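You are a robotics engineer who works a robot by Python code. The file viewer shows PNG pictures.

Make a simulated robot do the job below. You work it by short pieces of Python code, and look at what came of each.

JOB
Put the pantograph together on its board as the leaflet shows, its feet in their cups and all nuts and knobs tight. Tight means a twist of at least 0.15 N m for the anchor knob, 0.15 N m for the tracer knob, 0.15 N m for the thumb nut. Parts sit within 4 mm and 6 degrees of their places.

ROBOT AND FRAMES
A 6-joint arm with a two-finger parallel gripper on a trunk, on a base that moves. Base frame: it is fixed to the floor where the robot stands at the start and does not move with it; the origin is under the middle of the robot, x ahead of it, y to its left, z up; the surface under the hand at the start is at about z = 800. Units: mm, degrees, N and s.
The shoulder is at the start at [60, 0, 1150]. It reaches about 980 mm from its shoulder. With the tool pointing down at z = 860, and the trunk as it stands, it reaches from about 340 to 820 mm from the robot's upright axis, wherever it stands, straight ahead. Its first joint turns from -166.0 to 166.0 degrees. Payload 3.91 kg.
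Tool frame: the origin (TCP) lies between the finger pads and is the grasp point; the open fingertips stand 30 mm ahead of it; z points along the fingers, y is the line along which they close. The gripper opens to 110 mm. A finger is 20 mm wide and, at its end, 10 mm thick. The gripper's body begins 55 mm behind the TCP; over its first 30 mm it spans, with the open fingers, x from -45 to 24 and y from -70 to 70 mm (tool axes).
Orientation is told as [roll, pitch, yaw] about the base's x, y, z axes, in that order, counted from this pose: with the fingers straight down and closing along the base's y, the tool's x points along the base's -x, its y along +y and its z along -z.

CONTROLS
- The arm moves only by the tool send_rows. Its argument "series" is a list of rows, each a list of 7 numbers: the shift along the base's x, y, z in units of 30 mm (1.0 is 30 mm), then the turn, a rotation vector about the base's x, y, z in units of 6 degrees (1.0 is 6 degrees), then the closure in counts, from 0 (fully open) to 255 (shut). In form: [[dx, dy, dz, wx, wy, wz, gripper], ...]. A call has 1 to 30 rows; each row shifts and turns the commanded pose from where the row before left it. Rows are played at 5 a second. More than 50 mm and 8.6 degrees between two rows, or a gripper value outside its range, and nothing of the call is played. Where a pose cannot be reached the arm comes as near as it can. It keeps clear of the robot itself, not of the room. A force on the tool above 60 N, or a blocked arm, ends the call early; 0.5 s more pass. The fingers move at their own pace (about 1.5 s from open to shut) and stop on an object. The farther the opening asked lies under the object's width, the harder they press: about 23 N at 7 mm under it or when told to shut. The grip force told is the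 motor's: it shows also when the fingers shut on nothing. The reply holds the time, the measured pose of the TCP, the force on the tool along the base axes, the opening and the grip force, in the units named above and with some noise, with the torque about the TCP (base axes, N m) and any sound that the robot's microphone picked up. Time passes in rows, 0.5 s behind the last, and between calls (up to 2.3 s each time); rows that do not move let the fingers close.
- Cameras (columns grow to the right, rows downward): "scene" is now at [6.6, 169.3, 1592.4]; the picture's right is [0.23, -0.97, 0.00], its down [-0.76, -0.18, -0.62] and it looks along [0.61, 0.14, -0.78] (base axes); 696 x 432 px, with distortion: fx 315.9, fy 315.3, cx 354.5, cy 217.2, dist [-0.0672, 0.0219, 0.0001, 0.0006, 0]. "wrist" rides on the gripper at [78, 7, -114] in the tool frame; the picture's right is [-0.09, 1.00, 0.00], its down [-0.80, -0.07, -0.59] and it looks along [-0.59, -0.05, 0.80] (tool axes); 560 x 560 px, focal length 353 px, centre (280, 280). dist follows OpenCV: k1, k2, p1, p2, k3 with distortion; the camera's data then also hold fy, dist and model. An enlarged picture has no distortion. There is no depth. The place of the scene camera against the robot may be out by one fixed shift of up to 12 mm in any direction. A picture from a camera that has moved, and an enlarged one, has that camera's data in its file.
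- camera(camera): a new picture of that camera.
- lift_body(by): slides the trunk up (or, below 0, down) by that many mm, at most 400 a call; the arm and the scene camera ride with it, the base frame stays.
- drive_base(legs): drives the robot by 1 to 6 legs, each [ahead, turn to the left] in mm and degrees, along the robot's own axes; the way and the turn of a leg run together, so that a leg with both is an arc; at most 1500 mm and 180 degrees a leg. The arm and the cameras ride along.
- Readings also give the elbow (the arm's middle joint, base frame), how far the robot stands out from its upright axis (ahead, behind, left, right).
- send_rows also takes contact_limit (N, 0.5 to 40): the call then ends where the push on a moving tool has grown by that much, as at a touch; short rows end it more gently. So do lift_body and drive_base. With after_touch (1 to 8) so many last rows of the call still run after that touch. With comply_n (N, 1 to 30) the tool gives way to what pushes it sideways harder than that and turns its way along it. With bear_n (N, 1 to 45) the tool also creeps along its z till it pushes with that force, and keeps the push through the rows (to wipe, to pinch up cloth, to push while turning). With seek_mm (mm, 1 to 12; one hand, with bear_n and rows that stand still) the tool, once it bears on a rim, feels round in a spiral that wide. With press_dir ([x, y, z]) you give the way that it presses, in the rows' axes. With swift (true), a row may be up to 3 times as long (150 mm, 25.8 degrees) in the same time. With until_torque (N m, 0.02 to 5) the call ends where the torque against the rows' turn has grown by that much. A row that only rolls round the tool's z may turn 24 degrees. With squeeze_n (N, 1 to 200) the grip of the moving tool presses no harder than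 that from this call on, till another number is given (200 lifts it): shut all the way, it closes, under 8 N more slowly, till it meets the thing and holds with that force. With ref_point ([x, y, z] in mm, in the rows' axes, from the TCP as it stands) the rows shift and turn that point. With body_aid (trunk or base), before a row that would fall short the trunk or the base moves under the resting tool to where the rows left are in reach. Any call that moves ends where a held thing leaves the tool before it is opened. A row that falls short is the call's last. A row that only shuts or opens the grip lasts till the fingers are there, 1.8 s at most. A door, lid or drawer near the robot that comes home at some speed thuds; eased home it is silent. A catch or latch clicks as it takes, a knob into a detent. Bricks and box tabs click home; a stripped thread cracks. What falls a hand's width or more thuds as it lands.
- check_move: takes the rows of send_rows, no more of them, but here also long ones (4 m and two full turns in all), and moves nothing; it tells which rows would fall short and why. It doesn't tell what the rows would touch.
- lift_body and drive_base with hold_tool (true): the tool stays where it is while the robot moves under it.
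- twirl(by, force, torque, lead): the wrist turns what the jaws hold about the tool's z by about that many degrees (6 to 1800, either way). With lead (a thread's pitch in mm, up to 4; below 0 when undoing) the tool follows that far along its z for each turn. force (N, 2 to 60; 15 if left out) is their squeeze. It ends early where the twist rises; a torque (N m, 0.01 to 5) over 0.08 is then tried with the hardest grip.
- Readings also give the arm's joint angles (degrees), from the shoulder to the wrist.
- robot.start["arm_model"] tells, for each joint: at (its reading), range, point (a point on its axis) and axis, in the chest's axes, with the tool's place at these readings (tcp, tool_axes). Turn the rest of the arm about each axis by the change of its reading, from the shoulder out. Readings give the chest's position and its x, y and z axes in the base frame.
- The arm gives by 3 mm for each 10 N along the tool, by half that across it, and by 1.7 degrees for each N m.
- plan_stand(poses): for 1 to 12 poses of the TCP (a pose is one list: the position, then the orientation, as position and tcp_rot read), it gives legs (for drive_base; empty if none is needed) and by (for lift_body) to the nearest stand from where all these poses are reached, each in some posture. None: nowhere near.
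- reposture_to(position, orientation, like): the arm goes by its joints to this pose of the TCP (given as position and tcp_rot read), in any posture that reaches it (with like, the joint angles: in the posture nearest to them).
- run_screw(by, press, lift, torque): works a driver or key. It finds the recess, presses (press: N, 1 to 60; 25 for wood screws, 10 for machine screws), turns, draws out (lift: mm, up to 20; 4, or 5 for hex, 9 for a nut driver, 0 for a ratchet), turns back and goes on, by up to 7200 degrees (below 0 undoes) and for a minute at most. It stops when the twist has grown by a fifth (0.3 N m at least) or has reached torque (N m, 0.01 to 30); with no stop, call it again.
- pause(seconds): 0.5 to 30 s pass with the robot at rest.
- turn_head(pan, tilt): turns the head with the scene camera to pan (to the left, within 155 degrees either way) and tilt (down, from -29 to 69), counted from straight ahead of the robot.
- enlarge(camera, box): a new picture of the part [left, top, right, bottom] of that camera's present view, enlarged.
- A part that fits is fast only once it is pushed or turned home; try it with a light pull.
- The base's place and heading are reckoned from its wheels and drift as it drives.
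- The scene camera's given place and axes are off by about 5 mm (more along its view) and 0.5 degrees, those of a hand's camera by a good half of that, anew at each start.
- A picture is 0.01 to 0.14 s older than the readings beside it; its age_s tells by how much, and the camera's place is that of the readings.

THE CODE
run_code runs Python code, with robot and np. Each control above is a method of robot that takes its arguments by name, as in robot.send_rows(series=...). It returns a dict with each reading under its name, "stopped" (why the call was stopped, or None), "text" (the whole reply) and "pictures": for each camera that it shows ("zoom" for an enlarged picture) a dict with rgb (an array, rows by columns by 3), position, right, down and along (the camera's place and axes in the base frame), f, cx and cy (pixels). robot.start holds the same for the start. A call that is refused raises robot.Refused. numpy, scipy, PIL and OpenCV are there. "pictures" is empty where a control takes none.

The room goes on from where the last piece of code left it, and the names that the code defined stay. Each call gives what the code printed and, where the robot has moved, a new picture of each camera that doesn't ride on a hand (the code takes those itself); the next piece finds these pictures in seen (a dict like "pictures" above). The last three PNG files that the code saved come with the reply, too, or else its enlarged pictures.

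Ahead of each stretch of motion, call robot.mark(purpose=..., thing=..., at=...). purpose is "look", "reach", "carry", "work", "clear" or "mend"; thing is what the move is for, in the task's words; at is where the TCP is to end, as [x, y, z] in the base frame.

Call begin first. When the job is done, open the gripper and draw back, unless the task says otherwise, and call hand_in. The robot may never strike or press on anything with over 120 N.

Request:
begin()

```text
The code runs in /workdir/runs/start0.
clock: 0.0
position: [491.5, 24.6, 1159.3]
tcp_rot: [0.0, 0.0, 0.0]
wrist_force: [0.0, 0.0, 0.7]
moment: [-0.01, -0.02, -0.03]
width: 110.0
grasp_force: 0.0
joint angles: [-3.3, 9.5, 0.0, 114.2, 0.0, 56.4, 3.3]
elbow: [164.1, 4.0, 1536.7]
trunk travel left (down, up): [-575.0, 35.0]
robot x, y, heading: [0.0, 1.1, -0.0]
stands out: [538.0, 260.0, 263.0, 263.0]
chest position: [0.9, -0.5, 1149.7]
chest axes: [[1.0, 0.0, -0.0001], [0.0, 1.0, 0.0], [0.0001, 0.0, 1.0]]
head pan, tilt: [13.1, 51.6]
at 0 s; pictures: scene
```

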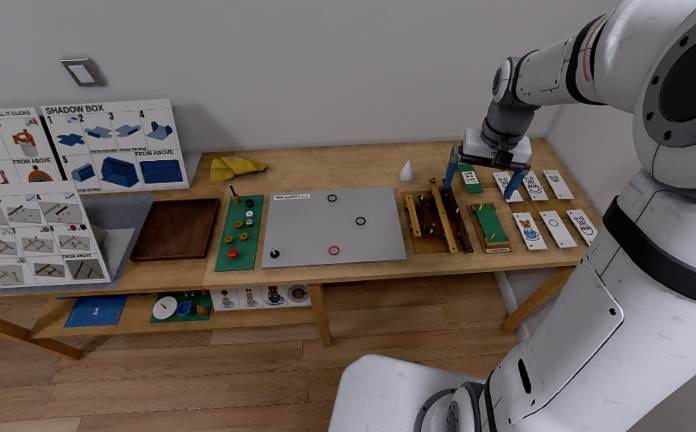

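```python
from PIL import Image
def sv(p,n):
    Image.fromarray(p['rgb'].astype('uint8')).save(n)
def zoom(box,n=None,cam='scene'):
    r=robot.enlarge(camera=cam,box=box); p=r['pictures']['zoom']
    if n: sv(p,n)
    return p
print(robot.start.keys())
print(robot.start['arm_model'])
p=zoom([0,170,130,300],'a.png'); print({k:v for k,v in p.items() if k!='rgb'}, p['rgb'].shape)
p=zoom([200,170,320,290],'b.png')
p=zoom([390,160,520,270],'c.png')
```

```text
dict_keys(['stopped', 'text', 'clock', 'position', 'tcp_rot', 'wrist_force', 'moment', 'width', 'grasp_force', 'joint angles', 'elbow', 'trunk travel left (down, up)', 'robot x, y, heading', 'stands out', 'chest position', 'chest axes', 'head pan, tilt', 'pictures', 'arm_model'])
{'at': [-3.28, 9.48, 0.0, 114.16, 0.0, 56.36, 3.28], 'range': [[-164.0, 164.0], [-84.0, 118.0], [0.0, 0.0], [2.0, 147.0], [-164.0, 164.0], [-115.0, 115.0], [-172.0, 172.0]], 'point': [[59.9, 0.0, -159.8], [59.9, 0.0, 0.2], [79.6, 1.1, 118.5], [162.8, 5.9, 388.5], [282.2, 12.7, 354.4], [491.3, 24.7, 215.0], [491.3, 24.7, 145.0]], 'axis': [[0.0001, 0.0, -1.0], [-0.0571, 0.9984, 0.0], [0.0, 0.0, 0.0], [-0.0571, 0.9984, 0.0], [0.8312, 0.0476, -0.5539], [-0.0572, 0.9984, 0.0], [0.0001, 0.0, -1.0]], 'slides': [False, False, False, False, False, False, False], 'tcp': [491.3, 24.7, 10.0], 'tool_axes': [[-1.0, 0.0, -0.0001], [0.0, 1.0, 0.0], [0.0001, 0.0, -1.0]]}
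{'position': array([   6.6,  169.3, 1592.4]), 'right': array([ 0.2267, -0.974 ,  0.    ]), 'down': array([-0.763 , -0.1776, -0.6215]), 'along': array([ 0.6054,  0.1409, -0.7834]), 'f': 997.6, 'cx': 1192.0, 'cy': 157.7, 'age_s': 0.045} (434, 696, 3)
at 0 s; pictures: a.png, b.png, c.png
```

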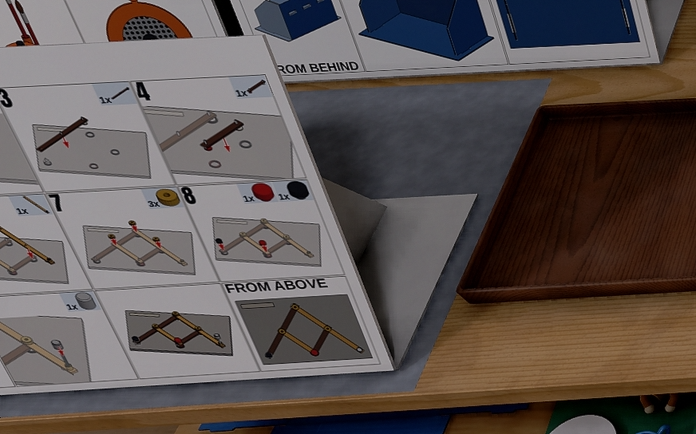

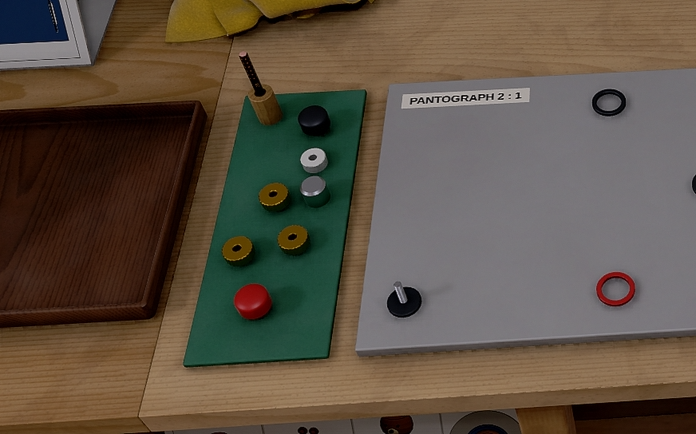

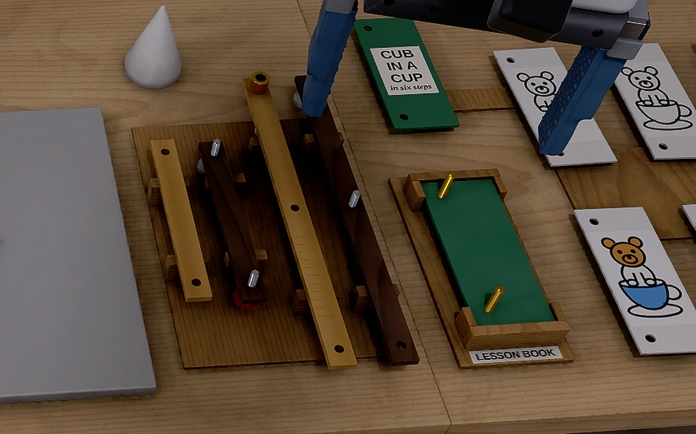

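```python
S0=robot.start['pictures']['scene']
print({k:v for k,v in S0.items() if k!='rgb'})
robot.mark(purpose='look',thing='leaflet',at=[491.5,24.6,1159.3])
r=robot.turn_head(pan=42,tilt=45)
print(r['text'])
```

```text
{'position': array([   6.6,  169.3, 1592.4]), 'right': array([ 0.2267, -0.974 ,  0.    ]), 'down': array([-0.763 , -0.1776, -0.6215]), 'along': array([ 0.6054,  0.1409, -0.7834]), 'f': 315.9, 'cx': 354.5, 'cy': 217.2, 'fy': 315.3, 'dist': array([-0.0672,  0.0219,  0.0001,  0.0006,  0.    ]), 'model': 'radial', 'age_s': 0.045}
clock: 1.3
position: [491.5, 24.6, 1159.3]
tcp_rot: [0.0, 0.0, 0.0]
wrist_force: [-0.4, -0.2, 0.5]
moment: [0.05, 0.03, 0.0]
width: 110.0
grasp_force: 0.1
joint angles: [-3.3, 9.5, 0.0, 114.2, 0.0, 56.4, 3.3]
elbow: [164.1, 4.0, 1536.7]
trunk travel left (down, up): [-575.0, 35.0]
robot x, y, heading: [0.0, 1.1, -0.0]
stands out: [538.0, 260.0, 283.0, 263.0]
chest position: [0.9, -0.5, 1149.7]
chest axes: [[1.0, 0.0, -0.0001], [0.0, 1.0, 0.0], [0.0001, 0.0, 1.0]]
head pan, tilt: [41.9, 45.1]
at 1 s; pictures: scene
```

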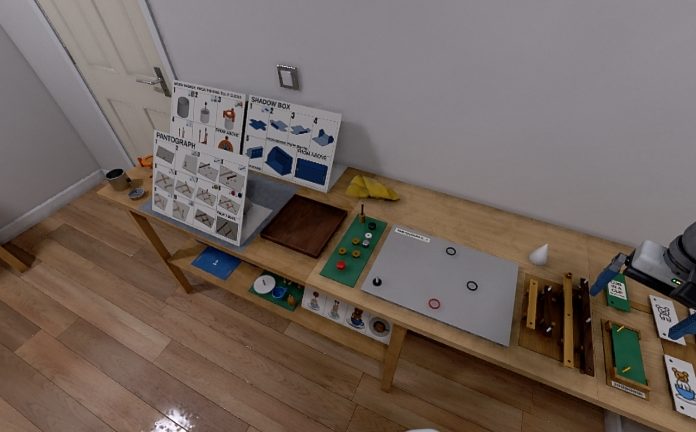

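```python
S1=seen['scene']
print({k:v for k,v in S1.items() if k!='rgb'})
p=zoom([140,125,260,250],'a.png')
def zup(box,n,k=2,cam='scene'):
    p=zoom(box,cam=cam); im=Image.fromarray(p['rgb'].astype('uint8')); im=im.resize((int(im.width*k),int(im.height*k)),Image.LANCZOS); im.save(n); return p
p=zup([145,138,205,185],'b.png')
p=zup([145,180,205,227],'c.png')
print(p['f'])
```

```text
{'position': array([  -7.7,  211.6, 1602.4]), 'right': array([ 0.6675, -0.7446,  0.    ]), 'down': array([-0.5278, -0.4731, -0.7055]), 'along': array([ 0.5253,  0.4709, -0.7087]), 'f': 315.9, 'cx': 354.5, 'cy': 217.2, 'fy': 315.3, 'dist': array([-0.0672,  0.0219,  0.0001,  0.0006,  0.    ]), 'model': 'radial', 'age_s': 0.05}
2834.0
at 1 s; pictures: a.png, b.png, c.png
```

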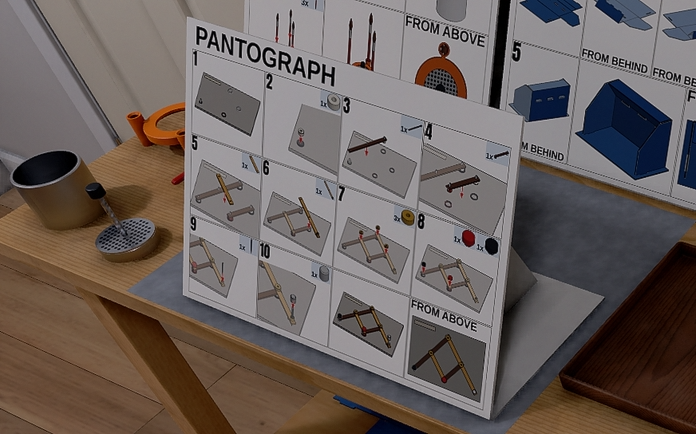

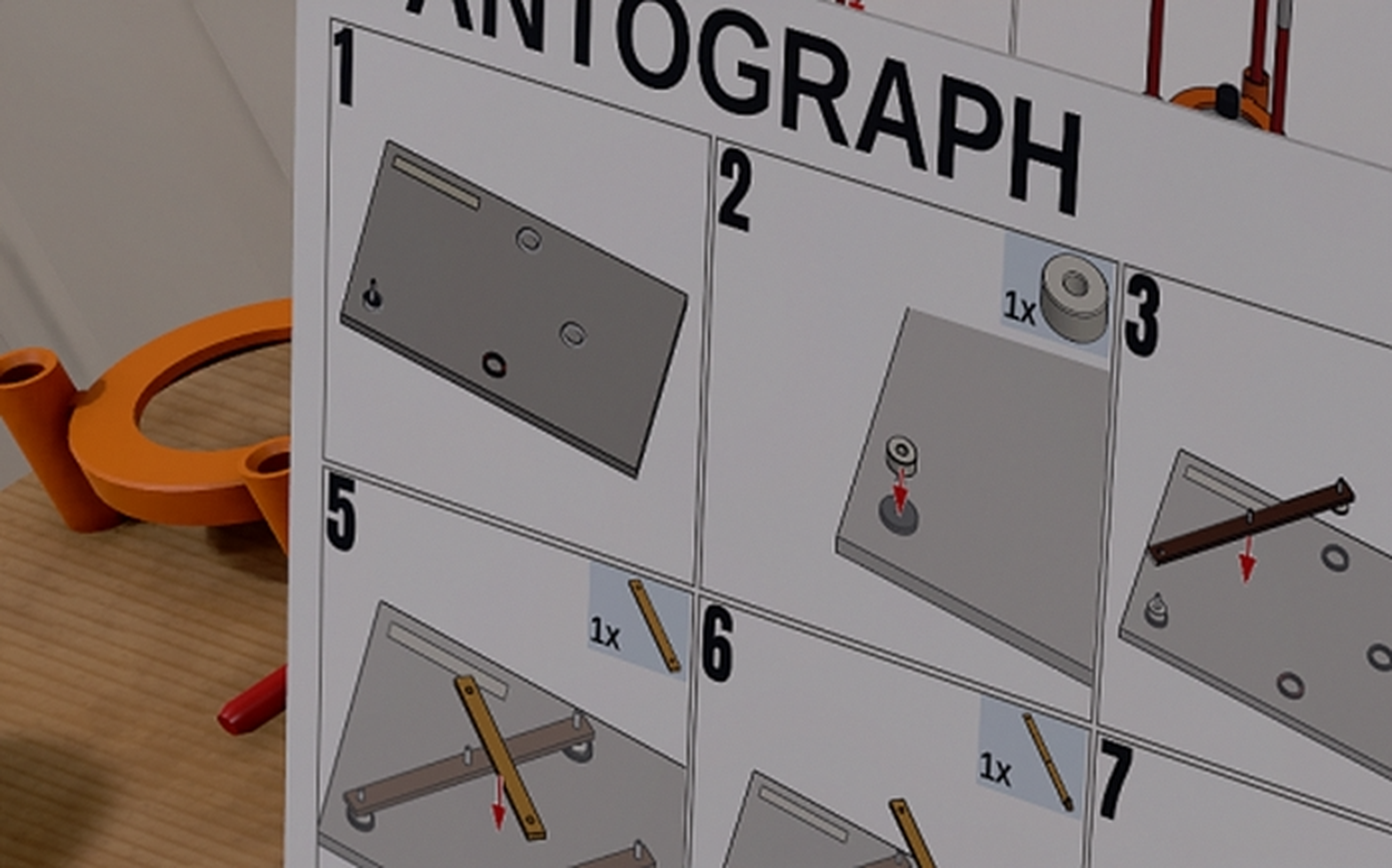

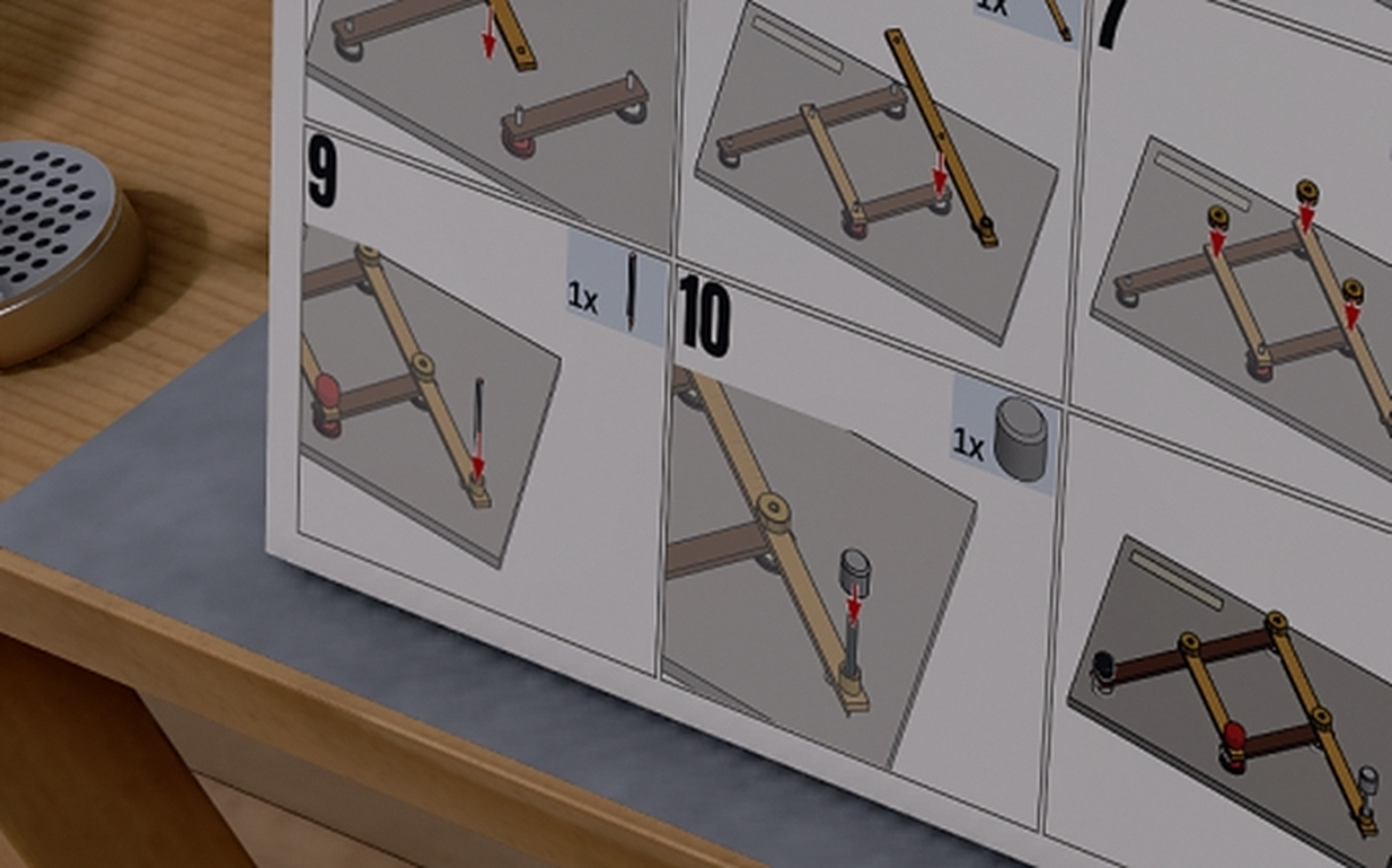

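```python
p=zup([195,148,255,192],'a.png')
p=zup([195,180,255,222],'b.png')
p=zup([190,203,250,245],'c.png')
```

```text
at 1 s; pictures: a.png, b.png, c.png
```

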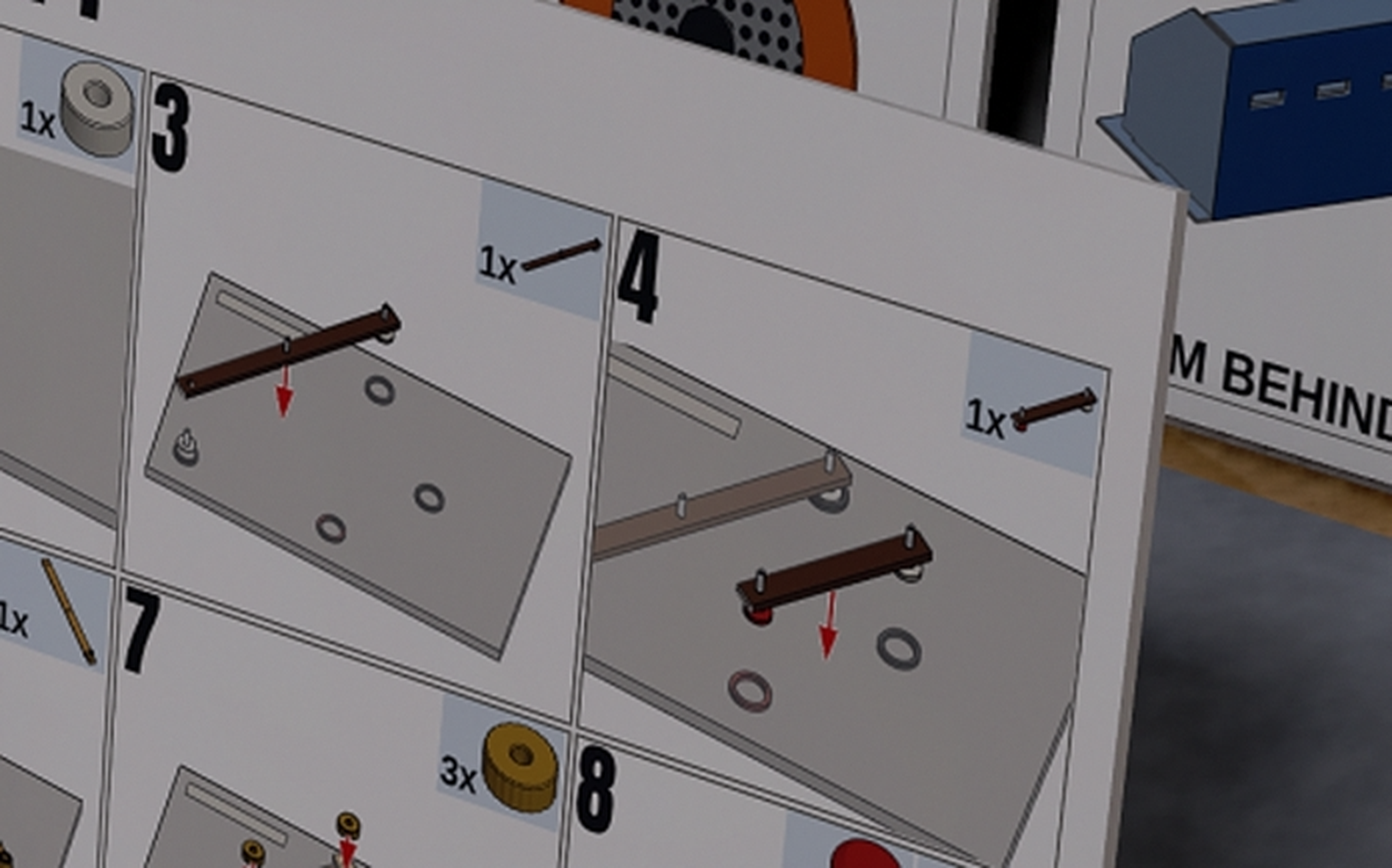

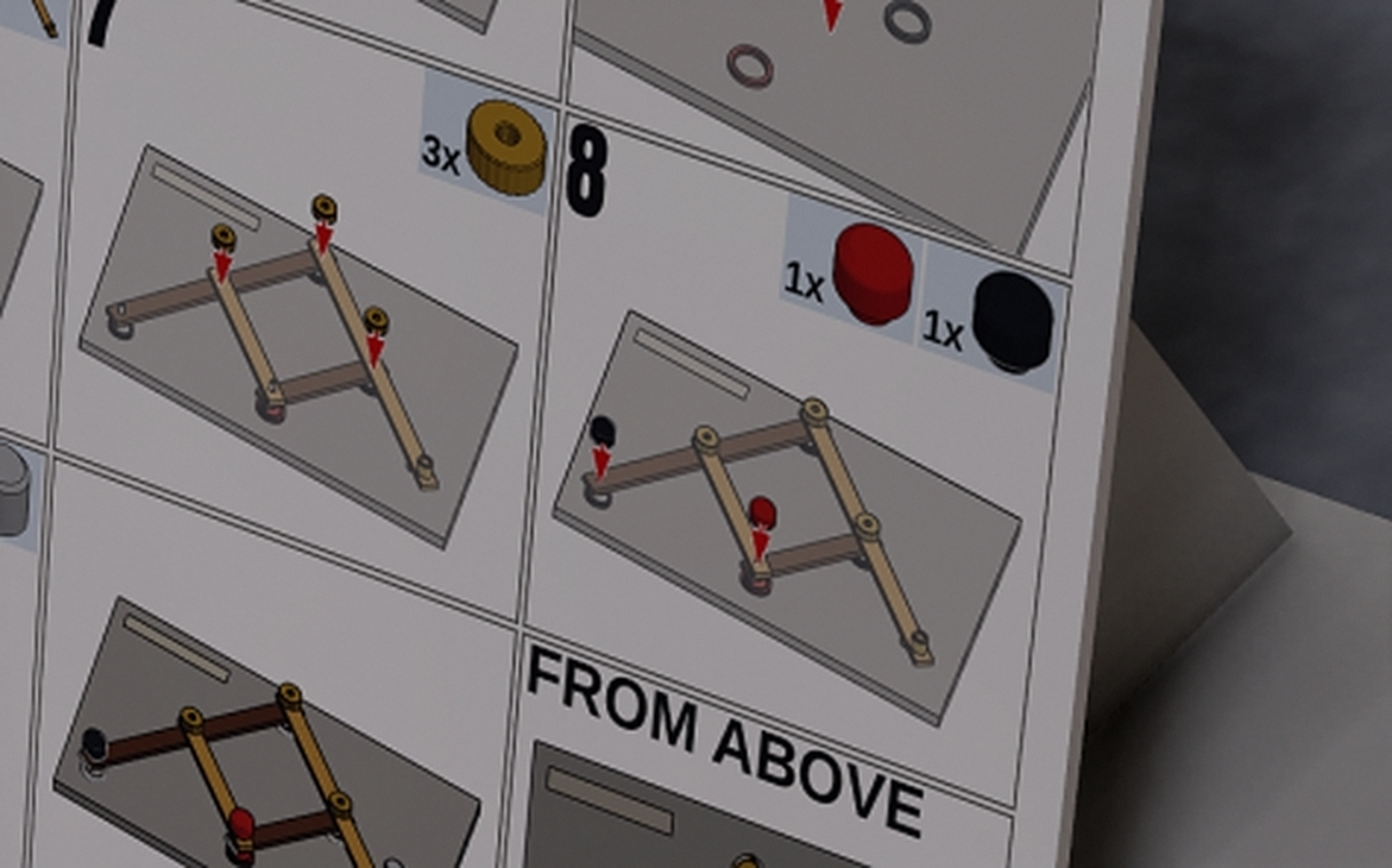

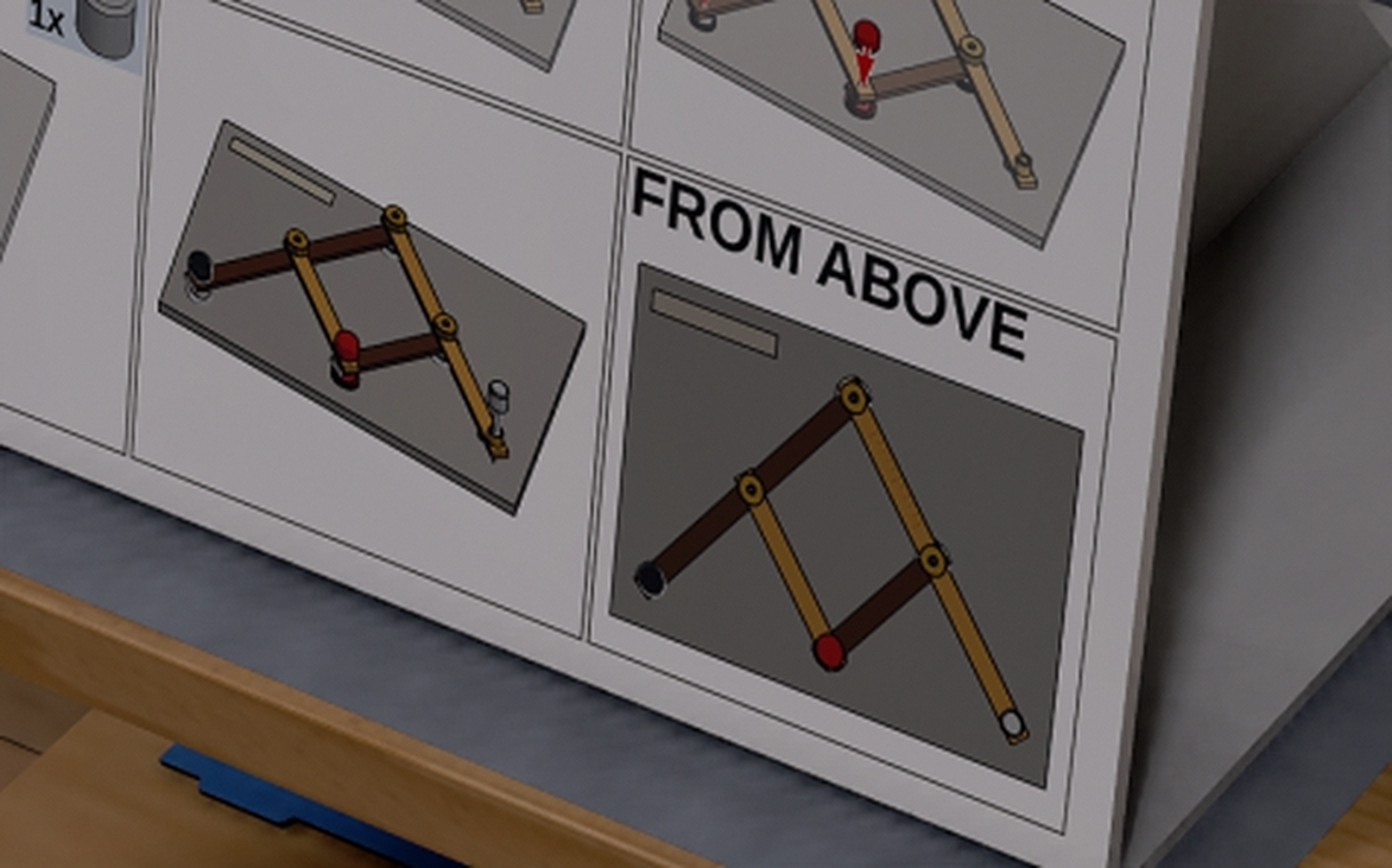

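```python
Z1a=zup([320,200,400,290],'a.png')
Z1b=zup([360,220,520,350],'b.png')
Z1c=zup([510,265,610,385],'c.png')
for p in (Z1a,Z1b,Z1c): print({k:v for k,v in p.items() if k!='rgb'})
```

```text
{'position': array([  -7.7,  211.6, 1602.4]), 'right': array([ 0.6675, -0.7446,  0.    ]), 'down': array([-0.5278, -0.4731, -0.7055]), 'along': array([ 0.5253,  0.4709, -0.7087]), 'f': 1516.0, 'cx': 321.3, 'cy': 82.6, 'age_s': 0.05}
{'position': array([  -7.7,  211.6, 1602.4]), 'right': array([ 0.6675, -0.7446,  0.    ]), 'down': array([-0.5278, -0.4731, -0.7055]), 'along': array([ 0.5253,  0.4709, -0.7087]), 'f': 1024.7, 'cx': 63.4, 'cy': -9.1, 'age_s': 0.05}
{'position': array([  -7.7,  211.6, 1602.4]), 'right': array([ 0.6675, -0.7446,  0.    ]), 'down': array([-0.5278, -0.4731, -0.7055]), 'along': array([ 0.5253,  0.4709, -0.7087]), 'f': 1077.0, 'cx': -377.1, 'cy': -166.0, 'age_s': 0.05}
at 1 s; pictures: a.png, b.png, c.png
```

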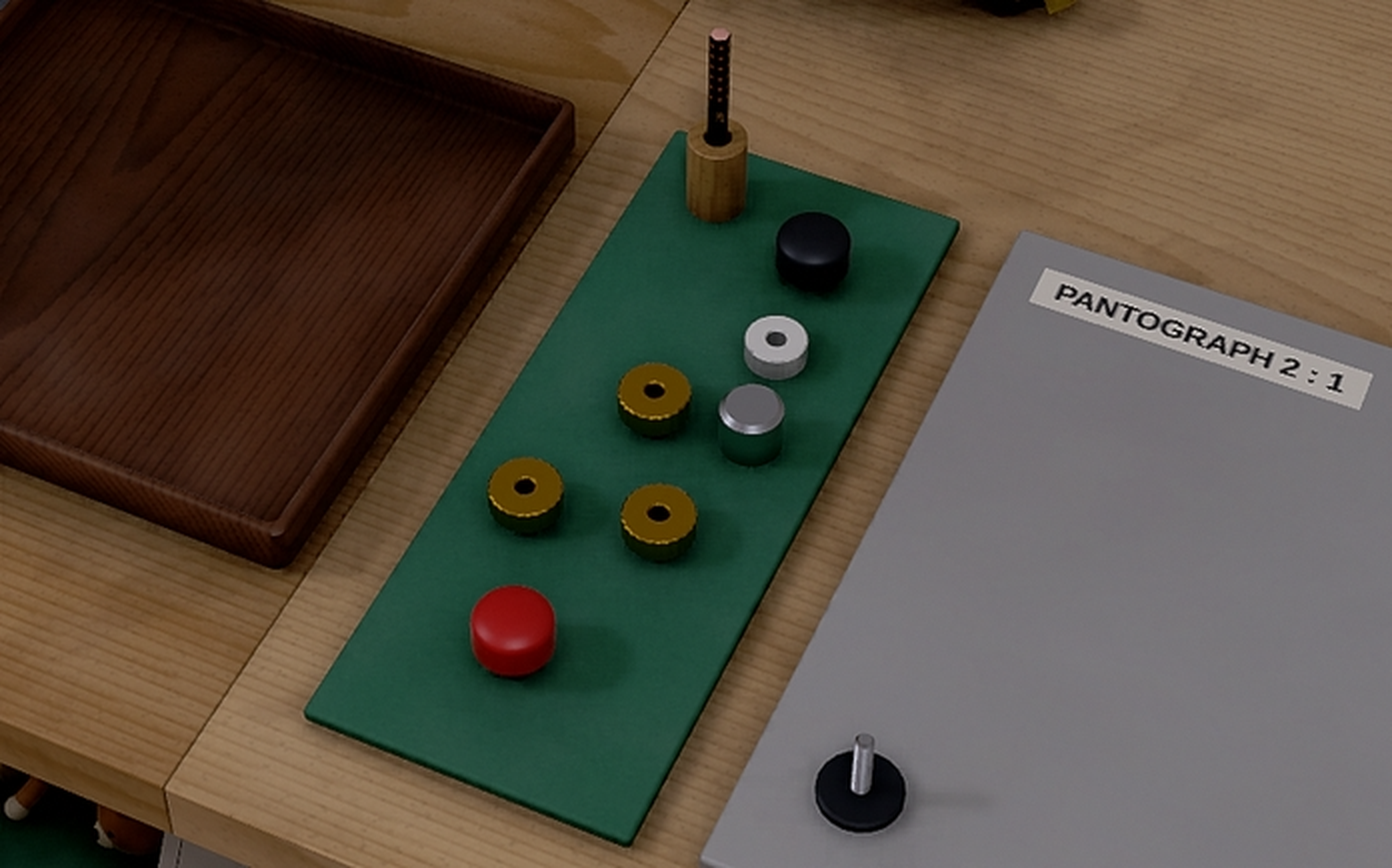

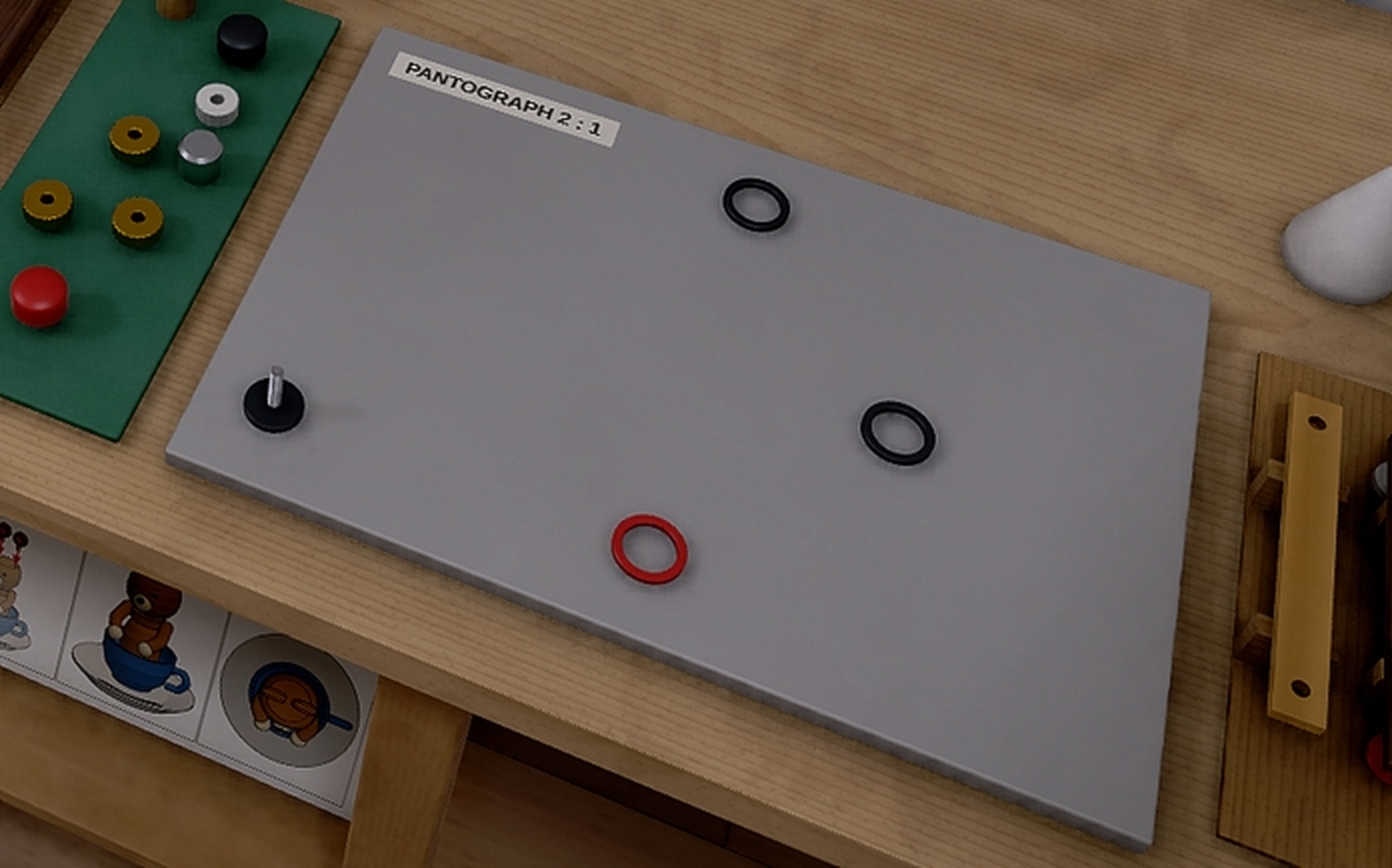

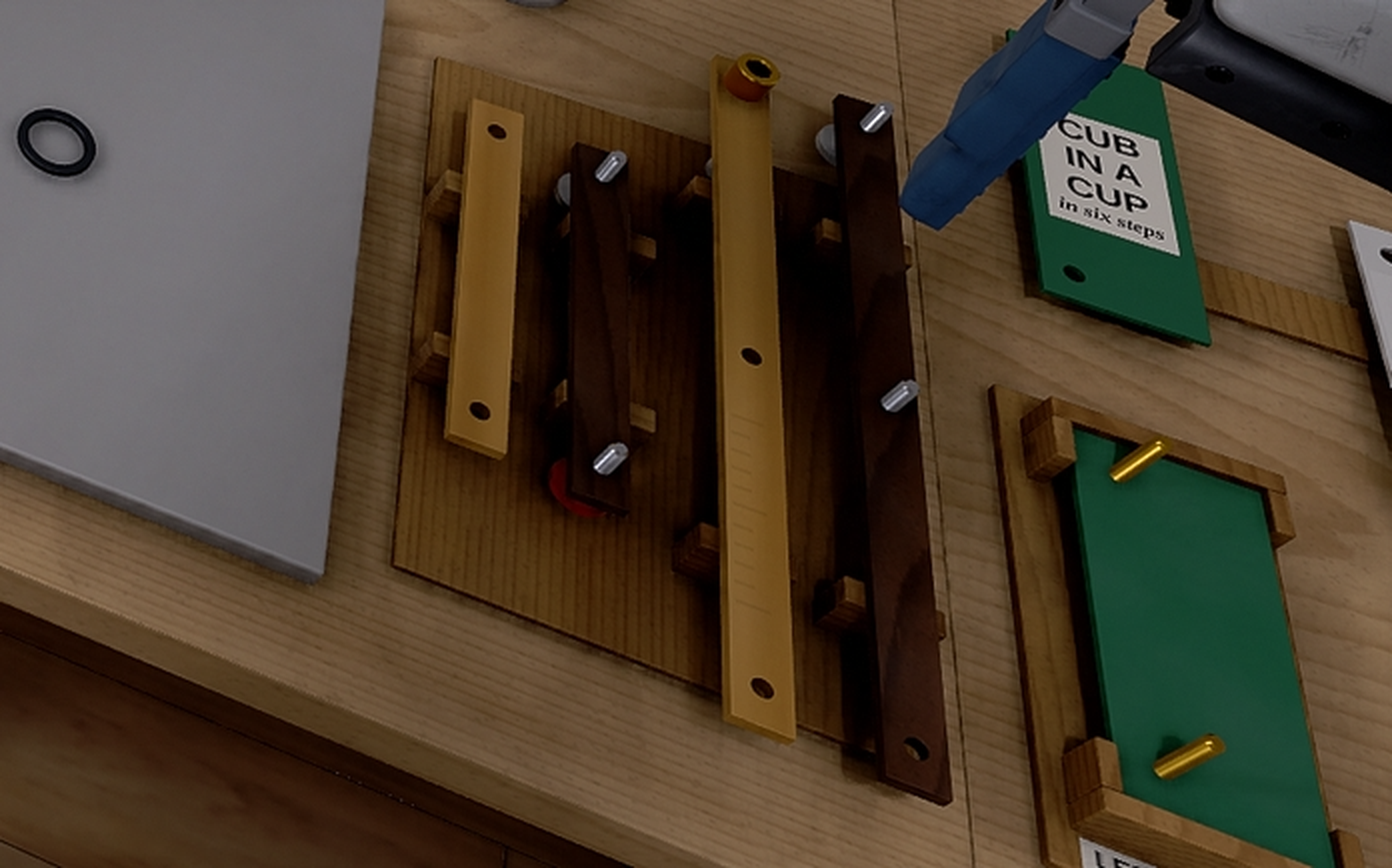

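```python
import cv2
def ray(p,u,v):
    x=(u-p['cx'])/p['f']; y=(v-p['cy'])/p.get('fy',p['f'])
    if 'dist' in p and np.any(p['dist']):
        K=np.array([[p['f'],0,p['cx']],[0,p.get('fy',p['f']),p['cy']],[0,0,1]])
        x,y=cv2.undistortPoints(np.array([[[u,v]]],float),K,np.array(p['dist'],float))[0,0]
    d=np.array(p['right'])*x+np.array(p['down'])*y+np.array(p['along'])
    return np.array(p['position'],float),d/np.linalg.norm(d)
def onz(p,u,v,z,k=1):
    o,d=ray(p,u/k,v/k); return o+d*(z-o[2])/d[2]
def proj(p,P):
    q=np.array(P,float)-p['position']; z=q@p['along']
    return np.stack([p['cx']+p['f']*(q@p['right'])/z,p['cy']+p.get('fy',p['f'])*(q@p['down'])/z],-1)
np.set_printoptions(precision=1,suppress=True)
for n,(u,v) in dict(anchor=(274,404),top=(756,204),right=(898,432),red=(649,549),c1=(167,452),c2=(385,28),c3=(1211,291),c4=(1151,843)).items():
    print(n,onz(Z1b,u,v,812,2))
for n,(u,v,z) in dict(pencil=(716,200,802),black=(813,238,822),white=(776,339,812),weight=(751,406,825),n1=(654,390,814),n2=(525,486,814),n3=(658,513,814),red=(513,618,822)).items():
    print(n,onz(Z1a,u,v,z,2))
for n,(u,v) in dict(sl1=(497,131),sl2=(480,410),sd1=(602,175),sd2=(601,467),ll1=(745,84),ll2=(751,356),ll3=(763,688),ld1=(867,126),ld2=(888,405),ld3=(916,748)).items():
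    print(n,onz(Z1c,u,v,828,2))
W0=robot.camera(camera='wrist')['pictures']['wrist']; sv(W0,'a.png'); print({k:v for k,v in W0.items() if k!='rgb'})
```

```text
anchor [422.2 507.7 812. ]
top [669.8 403.9 812. ]
right [596.8 291.  812. ]
red [472.6 343.  812. ]
c1 [371.2 527.3 812. ]
c2 [644.1 611.3 812. ]
c3 [766.9 217.  812. ]
c4 [493.3 132.9 812. ]
pencil [590.1 711.2 802. ]
black [584.  660.8 822. ]
white [545.6 645.3 812. ]
weight [508. 625. 825.]
n1 [498.6 660.2 814. ]
n2 [438.7 664.2 814. ]
n3 [459.7 623.8 814. ]
red [393.  625.8 822. ]
sl1 [712.  154.6 828. ]
sl2 [583. 115. 828.]
sd1 [719.4 114.9 828. ]
sd2 [590.4  73.5 828. ]
ll1 [806.1  84.5 828. ]
ll2 [674.8  45.3 828. ]
ll3 [546.    5.4 828. ]
ld1 [817.9  40.2 828. ]
ld2 [688.1   0.8 828. ]
ld3 [559.6 -38.9 828. ]
{'position': array([ 413.9,   31.3, 1272.2]), 'right': array([ 0.1,  1. , -0. ]), 'down': array([ 0.8, -0.1,  0.6]), 'along': array([ 0.6, -0.1, -0.8]), 'f': 353.3, 'cx': 280.0, 'cy': 280.0, 'age_s': 0.046}
at 1 s; pictures: a.png
```

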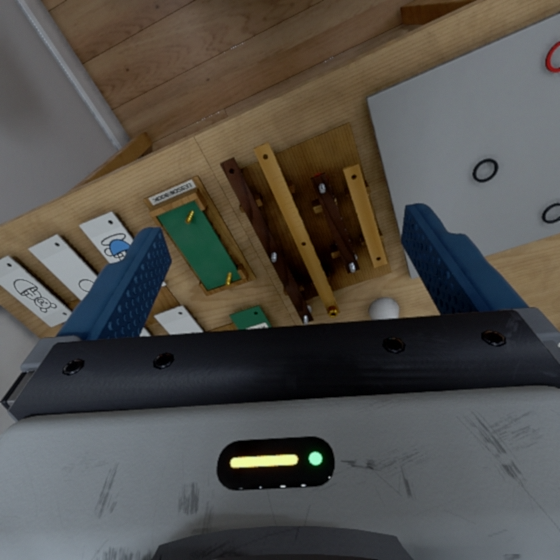

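```python
W0a=zup([210,125,410,325],'a.png',2,'wrist')
W0b=zup([355,20,560,230],'b.png',2,'wrist')
for p in (W0a,W0b): print({k:(v if k!='rgb' else v.shape) for k,v in p.items()})
```

```text
{'position': array([ 413.9,   31.3, 1272.2]), 'right': array([ 0.1,  1. , -0. ]), 'down': array([ 0.8, -0.1,  0.6]), 'along': array([ 0.6, -0.1, -0.8]), 'f': 989.2, 'cx': 196.0, 'cy': 434.0, 'age_s': 0.046, 'rgb': (560, 560, 3)}
{'position': array([ 413.9,   31.3, 1272.2]), 'right': array([ 0.1,  1. , -0. ]), 'down': array([ 0.8, -0.1,  0.6]), 'along': array([ 0.6, -0.1, -0.8]), 'f': 942.0, 'cx': -186.7, 'cy': 693.3, 'age_s': 0.046, 'rgb': (560, 560, 3)}
at 1 s; pictures: a.png, b.png
```

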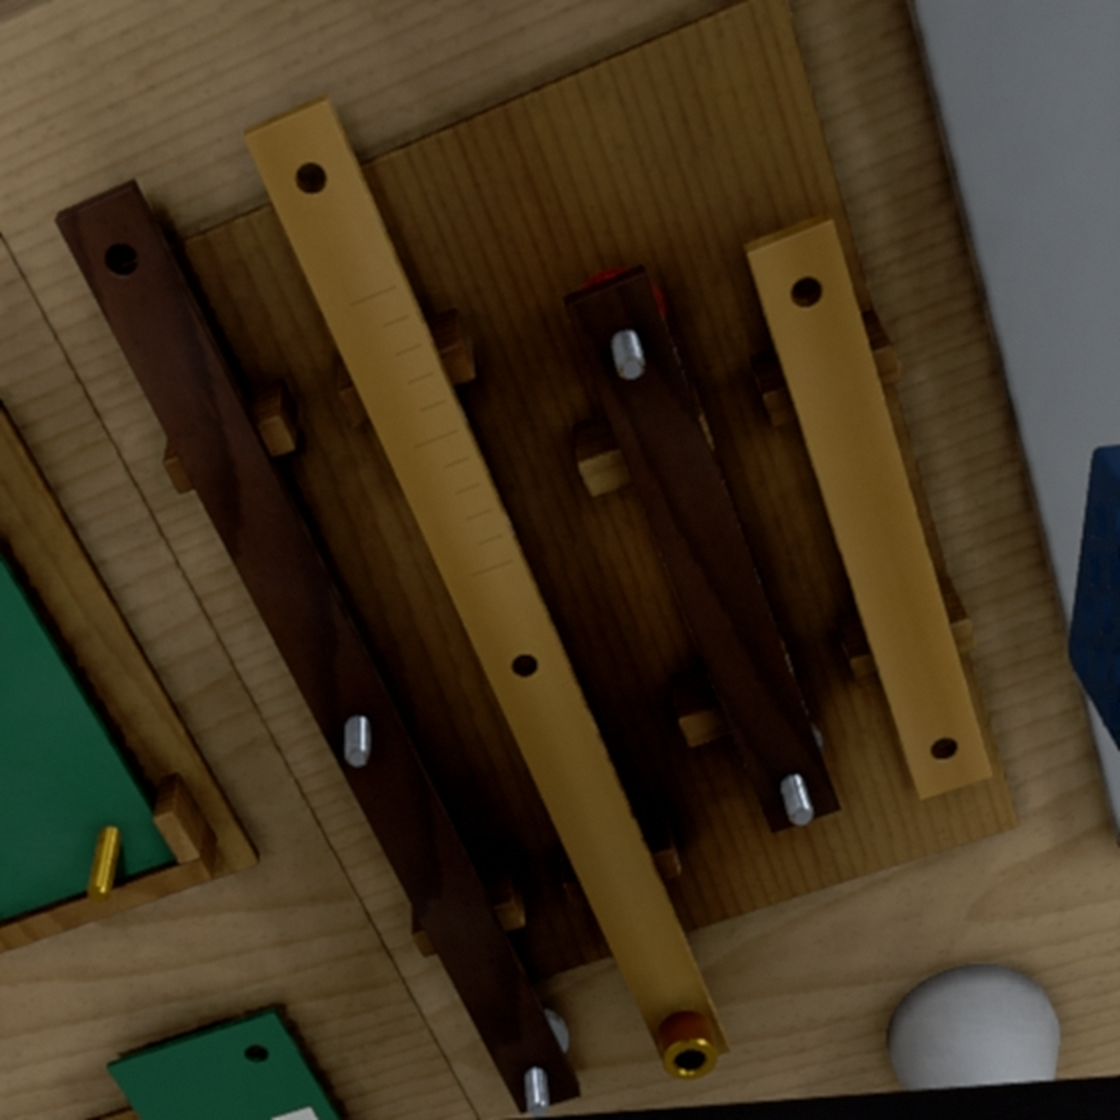

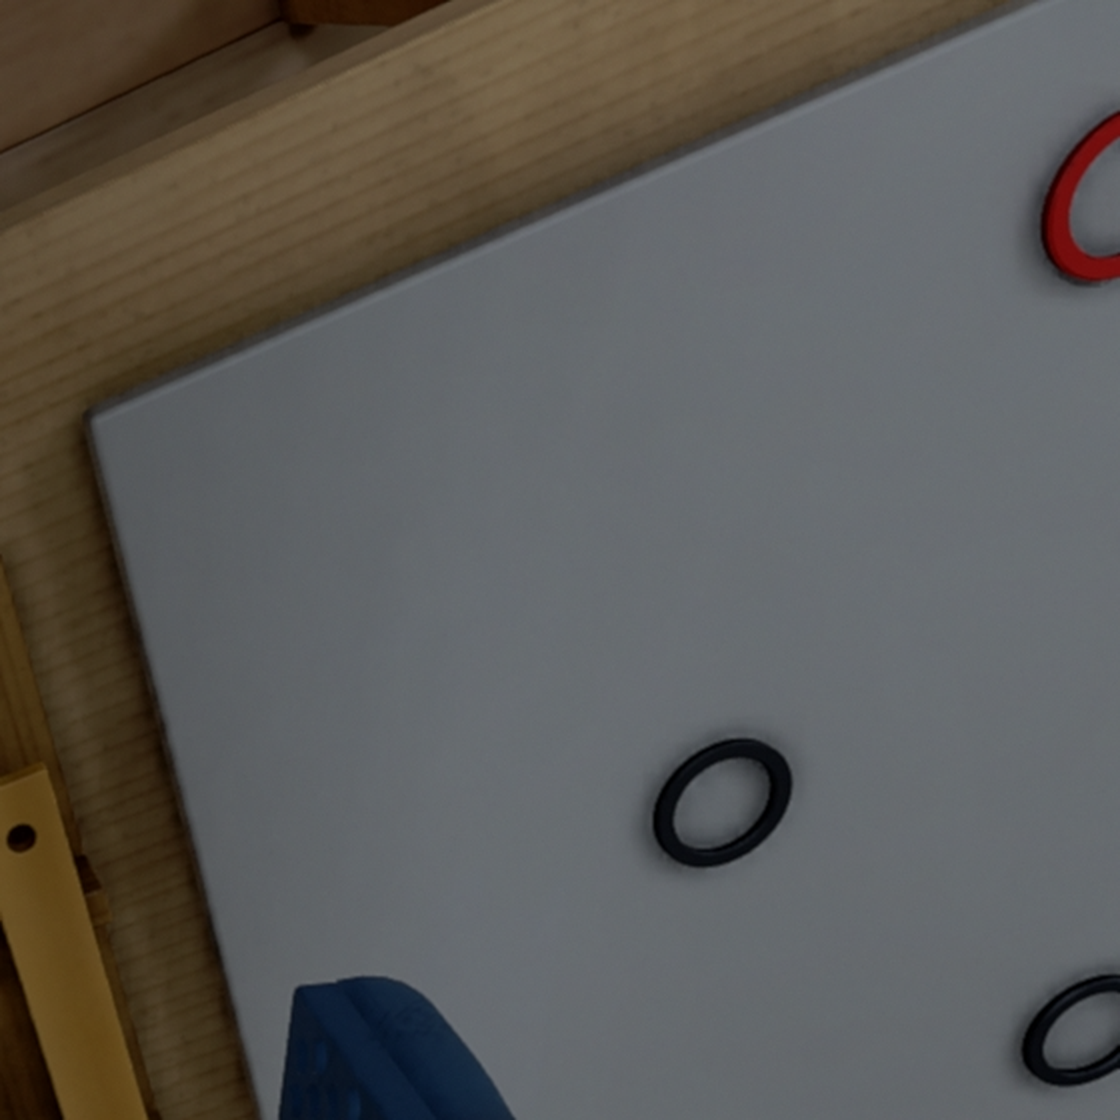

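```python
def tri(obs):
    A=np.zeros((3,3));b=np.zeros(3);rs=[]
    for p,u,v,k in obs:
        o,d=ray(p,u/k,v/k); M=np.eye(3)-np.outer(d,d); A+=M;b+=M@o; rs.append((o,M))
    X=np.linalg.solve(A,b); return X,[round(float(np.linalg.norm(M@(X-o))),1) for o,M in rs]
S=dict(sl1=(497,131),sl2=(480,410),sd1t=(619,158),sd2t=(619,450),ll1t=(757,69),ll2=(751,356),ll3=(763,688),ld1t=(885,110),ld2t=(909,388),ld3=(916,748))
W=dict(sl1=(944,748),sl2=(806,291),sd1t=(800,813),sd2t=(630,366),ll1t=(690,1058),ll2=(525,665),ll3=(311,178),ld1t=(538,1104),ld2t=(357,756),ld3=(121,259))
for n in S: print(n,*tri([(Z1c,*S[n],2),(W0a,*W[n],2)]))
print(tri([(Z1b,898,432,2),(W0b,722,803,2)]),tri([(Z1b,1151,843,2),(W0b,92,418,2)]))
print(tri([(Z1c,393,566,2),(W0a,787,-8,2)]),tri([(Z1c,436,58,2),(W0a,1015,822,2)]))
poses=[[590,711,880,0,0,17],[393,626,840,0,0,17],[690,0,850,0,0,17],[422,508,850,0,0,17],[670,404,860,0,0,17]]
print(robot.plan_stand(poses=poses)['text'])
```

```text
sl1 [717.8 154.4 822.4] [0.5, 0.5]
sl2 [589.  113.6 819.6] [0.5, 0.5]
sd1t [726.2 113.7 835.6] [0.8, 0.8]
sd2t [598.8  71.1 831.3] [0.3, 0.3]
ll1t [812.   84.4 835. ] [1.3, 1.3]
ll2 [686.6  42.8 815.1] [0.4, 0.4]
ll3 [554.3   1.3 815.7] [1.0, 1.0]
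ld1t [825.7  38.7 835.5] [1.7, 1.7]
ld2t [706.4  -4.3 822.7] [0.7, 0.7]
ld3 [570.  -45.  813.1] [1.4, 1.4]
(array([601.2, 291.3, 805.3]), [0.7, 0.7]) (array([501.1, 130.6, 798.2]), [1.2, 1.2])
(array([529.9, 111.9, 786.9]), [0.3, 0.3]) (array([767.7, 186.3, 790.7]), [0.4, 0.4])
legs: [[0.0, 76.0], [309.2, 0.0], [0.0, -76.0]]
by: 0.0
at 1 s; pictures: scene
```

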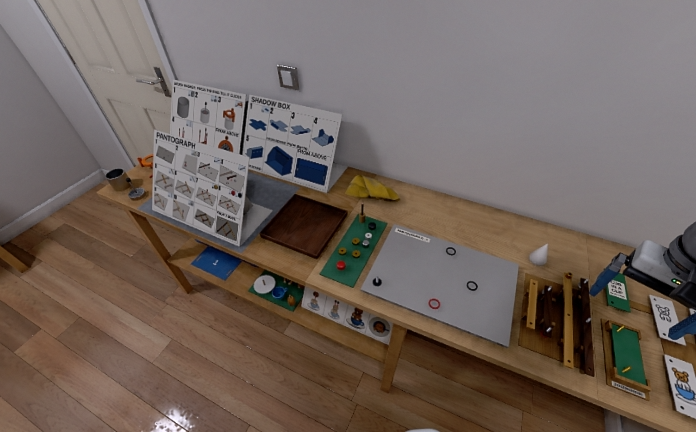

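```python
th=np.radians(17.1); U=np.array([np.cos(th),np.sin(th),0]); V=np.array([-np.sin(th),np.cos(th),0])
def uv(P): return np.array([P@U,P@V,P[2]])
for n,(u,v,z) in dict(edge1=(205,285,800),edge2=(480,269,800),leg=(327,345,0),leg2=(505,330,0),leg3=(78,358,0),base1=(368,354,300),base2=(343,372,300),base3=(485,380,300),base4=(330,430,300)).items():
    P=onz(S0,u,v,z); print(n,P,uv(P))
r=robot.camera(camera='wrist'); print(r.keys(), r['text'])
with np.printoptions(precision=5):
    for i in range(3):
        p=robot.camera(camera='wrist')['pictures']['wrist']; print({k:v for k,v in p.items() if k!='rgb'})
print(robot.start['position'],robot.start['tcp_rot'],robot.start['joint angles'])
print([m for m in dir(robot) if not m.startswith('_')])
```

```text
edge1 [290.3 661.8 800. ] [472.  547.2 800. ]
edge2 [515.7 -80.9 800. ] [ 469.2 -228.9  800. ]
leg [424.9 405.4   0. ] [525.3 262.6   0. ]
leg2 [ 695.  -457.7    0. ] [ 529.7 -641.8    0. ]
leg3 [  64.6 1582.1    0. ] [ 526.9 1493.2    0. ]
base1 [349.3 194.9 300. ] [391.1  83.5 300. ]
base2 [262.6 273.9 300. ] [331.5 184.6 300. ]
base3 [ 351.7 -255.7  300. ] [ 261.  -347.8  300. ]
base4 [ 68. 271. 300.] [144.7 239.  300. ]
dict_keys(['stopped', 'text', 'taken', 'pictures']) taken
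{'position': array([ 413.9,   31.3, 1272.2]), 'right': array([ 0.0865,  0.9962, -0.0002]), 'down': array([ 0.8007, -0.0693,  0.595 ]), 'along': array([ 0.5928, -0.0517, -0.8037]), 'f': 353.3, 'cx': 280.0, 'cy': 280.0, 'age_s': 0.046}
{'position': array([ 413.9,   31.3, 1272.2]), 'right': array([ 0.0865,  0.9962, -0.0002]), 'down': array([ 0.8007, -0.0693,  0.595 ]), 'along': array([ 0.5928, -0.0517, -0.8037]), 'f': 353.3, 'cx': 280.0, 'cy': 280.0, 'age_s': 0.046}
{'position': array([ 413.9,   31.3, 1272.2]), 'right': array([ 0.0865,  0.9962, -0.0002]), 'down': array([ 0.8007, -0.0693,  0.595 ]), 'along': array([ 0.5928, -0.0517, -0.8037]), 'f': 353.3, 'cx': 280.0, 'cy': 280.0, 'age_s': 0.046}
[491.5, 24.6, 1159.3] [0.0, 0.0, 0.0] [-3.3, 9.5, 0.0, 114.2, 0.0, 56.4, 3.3]
['Refused', 'start']
at 1 s; pictures: none, as the robot has not moved
```

```python
robot.mark(purpose='reach',thing='spacer (stand before the board)',at=[481,382,1159])
r=robot.drive_base(legs=[[0,85],[215,0],[0,-68]]); print(r['text'])
r=robot.turn_head(pan=-14,tilt=53); print(r['text'])
R=r
```

```text
clock: 10.6
position: [484.1, 384.1, 1159.6]
tcp_rot: [0.0, 0.0, 16.2]
wrist_force: [0.3, 0.1, 0.2]
moment: [0.02, 0.03, 0.02]
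width: 110.0
grasp_force: 0.1
joint angles: [-3.3, 9.5, 0.0, 114.2, 0.0, 56.3, 3.4]
elbow: [174.2, 275.3, 1536.5]
trunk travel left (down, up): [-575.0, 35.0]
robot x, y, heading: [19.0, 223.1, 16.2]
stands out: [538.0, 260.0, 284.0, 263.0]
chest position: [20.0, 223.6, 1148.9]
chest axes: [[0.9599, 0.2804, -0.0003], [-0.2804, 0.9599, -0.0002], [0.0002, 0.0002, 1.0]]
head pan, tilt: [41.9, 45.1]
clock: 12.3
position: [483.9, 383.8, 1159.8]
tcp_rot: [0.0, 0.0, 16.2]
wrist_force: [-1.0, 0.4, 0.1]
moment: [-0.01, -0.01, -0.02]
width: 110.0
grasp_force: 0.0
joint angles: [-3.3, 9.5, 0.0, 114.2, 0.0, 56.3, 3.4]
elbow: [174.2, 275.3, 1536.5]
trunk travel left (down, up): [-575.0, 35.0]
robot x, y, heading: [19.0, 223.1, 16.2]
stands out: [537.0, 260.0, 263.0, 263.0]
chest position: [19.8, 223.4, 1148.9]
chest axes: [[0.9599, 0.2803, -0.0001], [-0.2803, 0.9599, 0.0], [0.0001, 0.0, 1.0]]
head pan, tilt: [-13.9, 53.0]
at 12 s; pictures: scene
```

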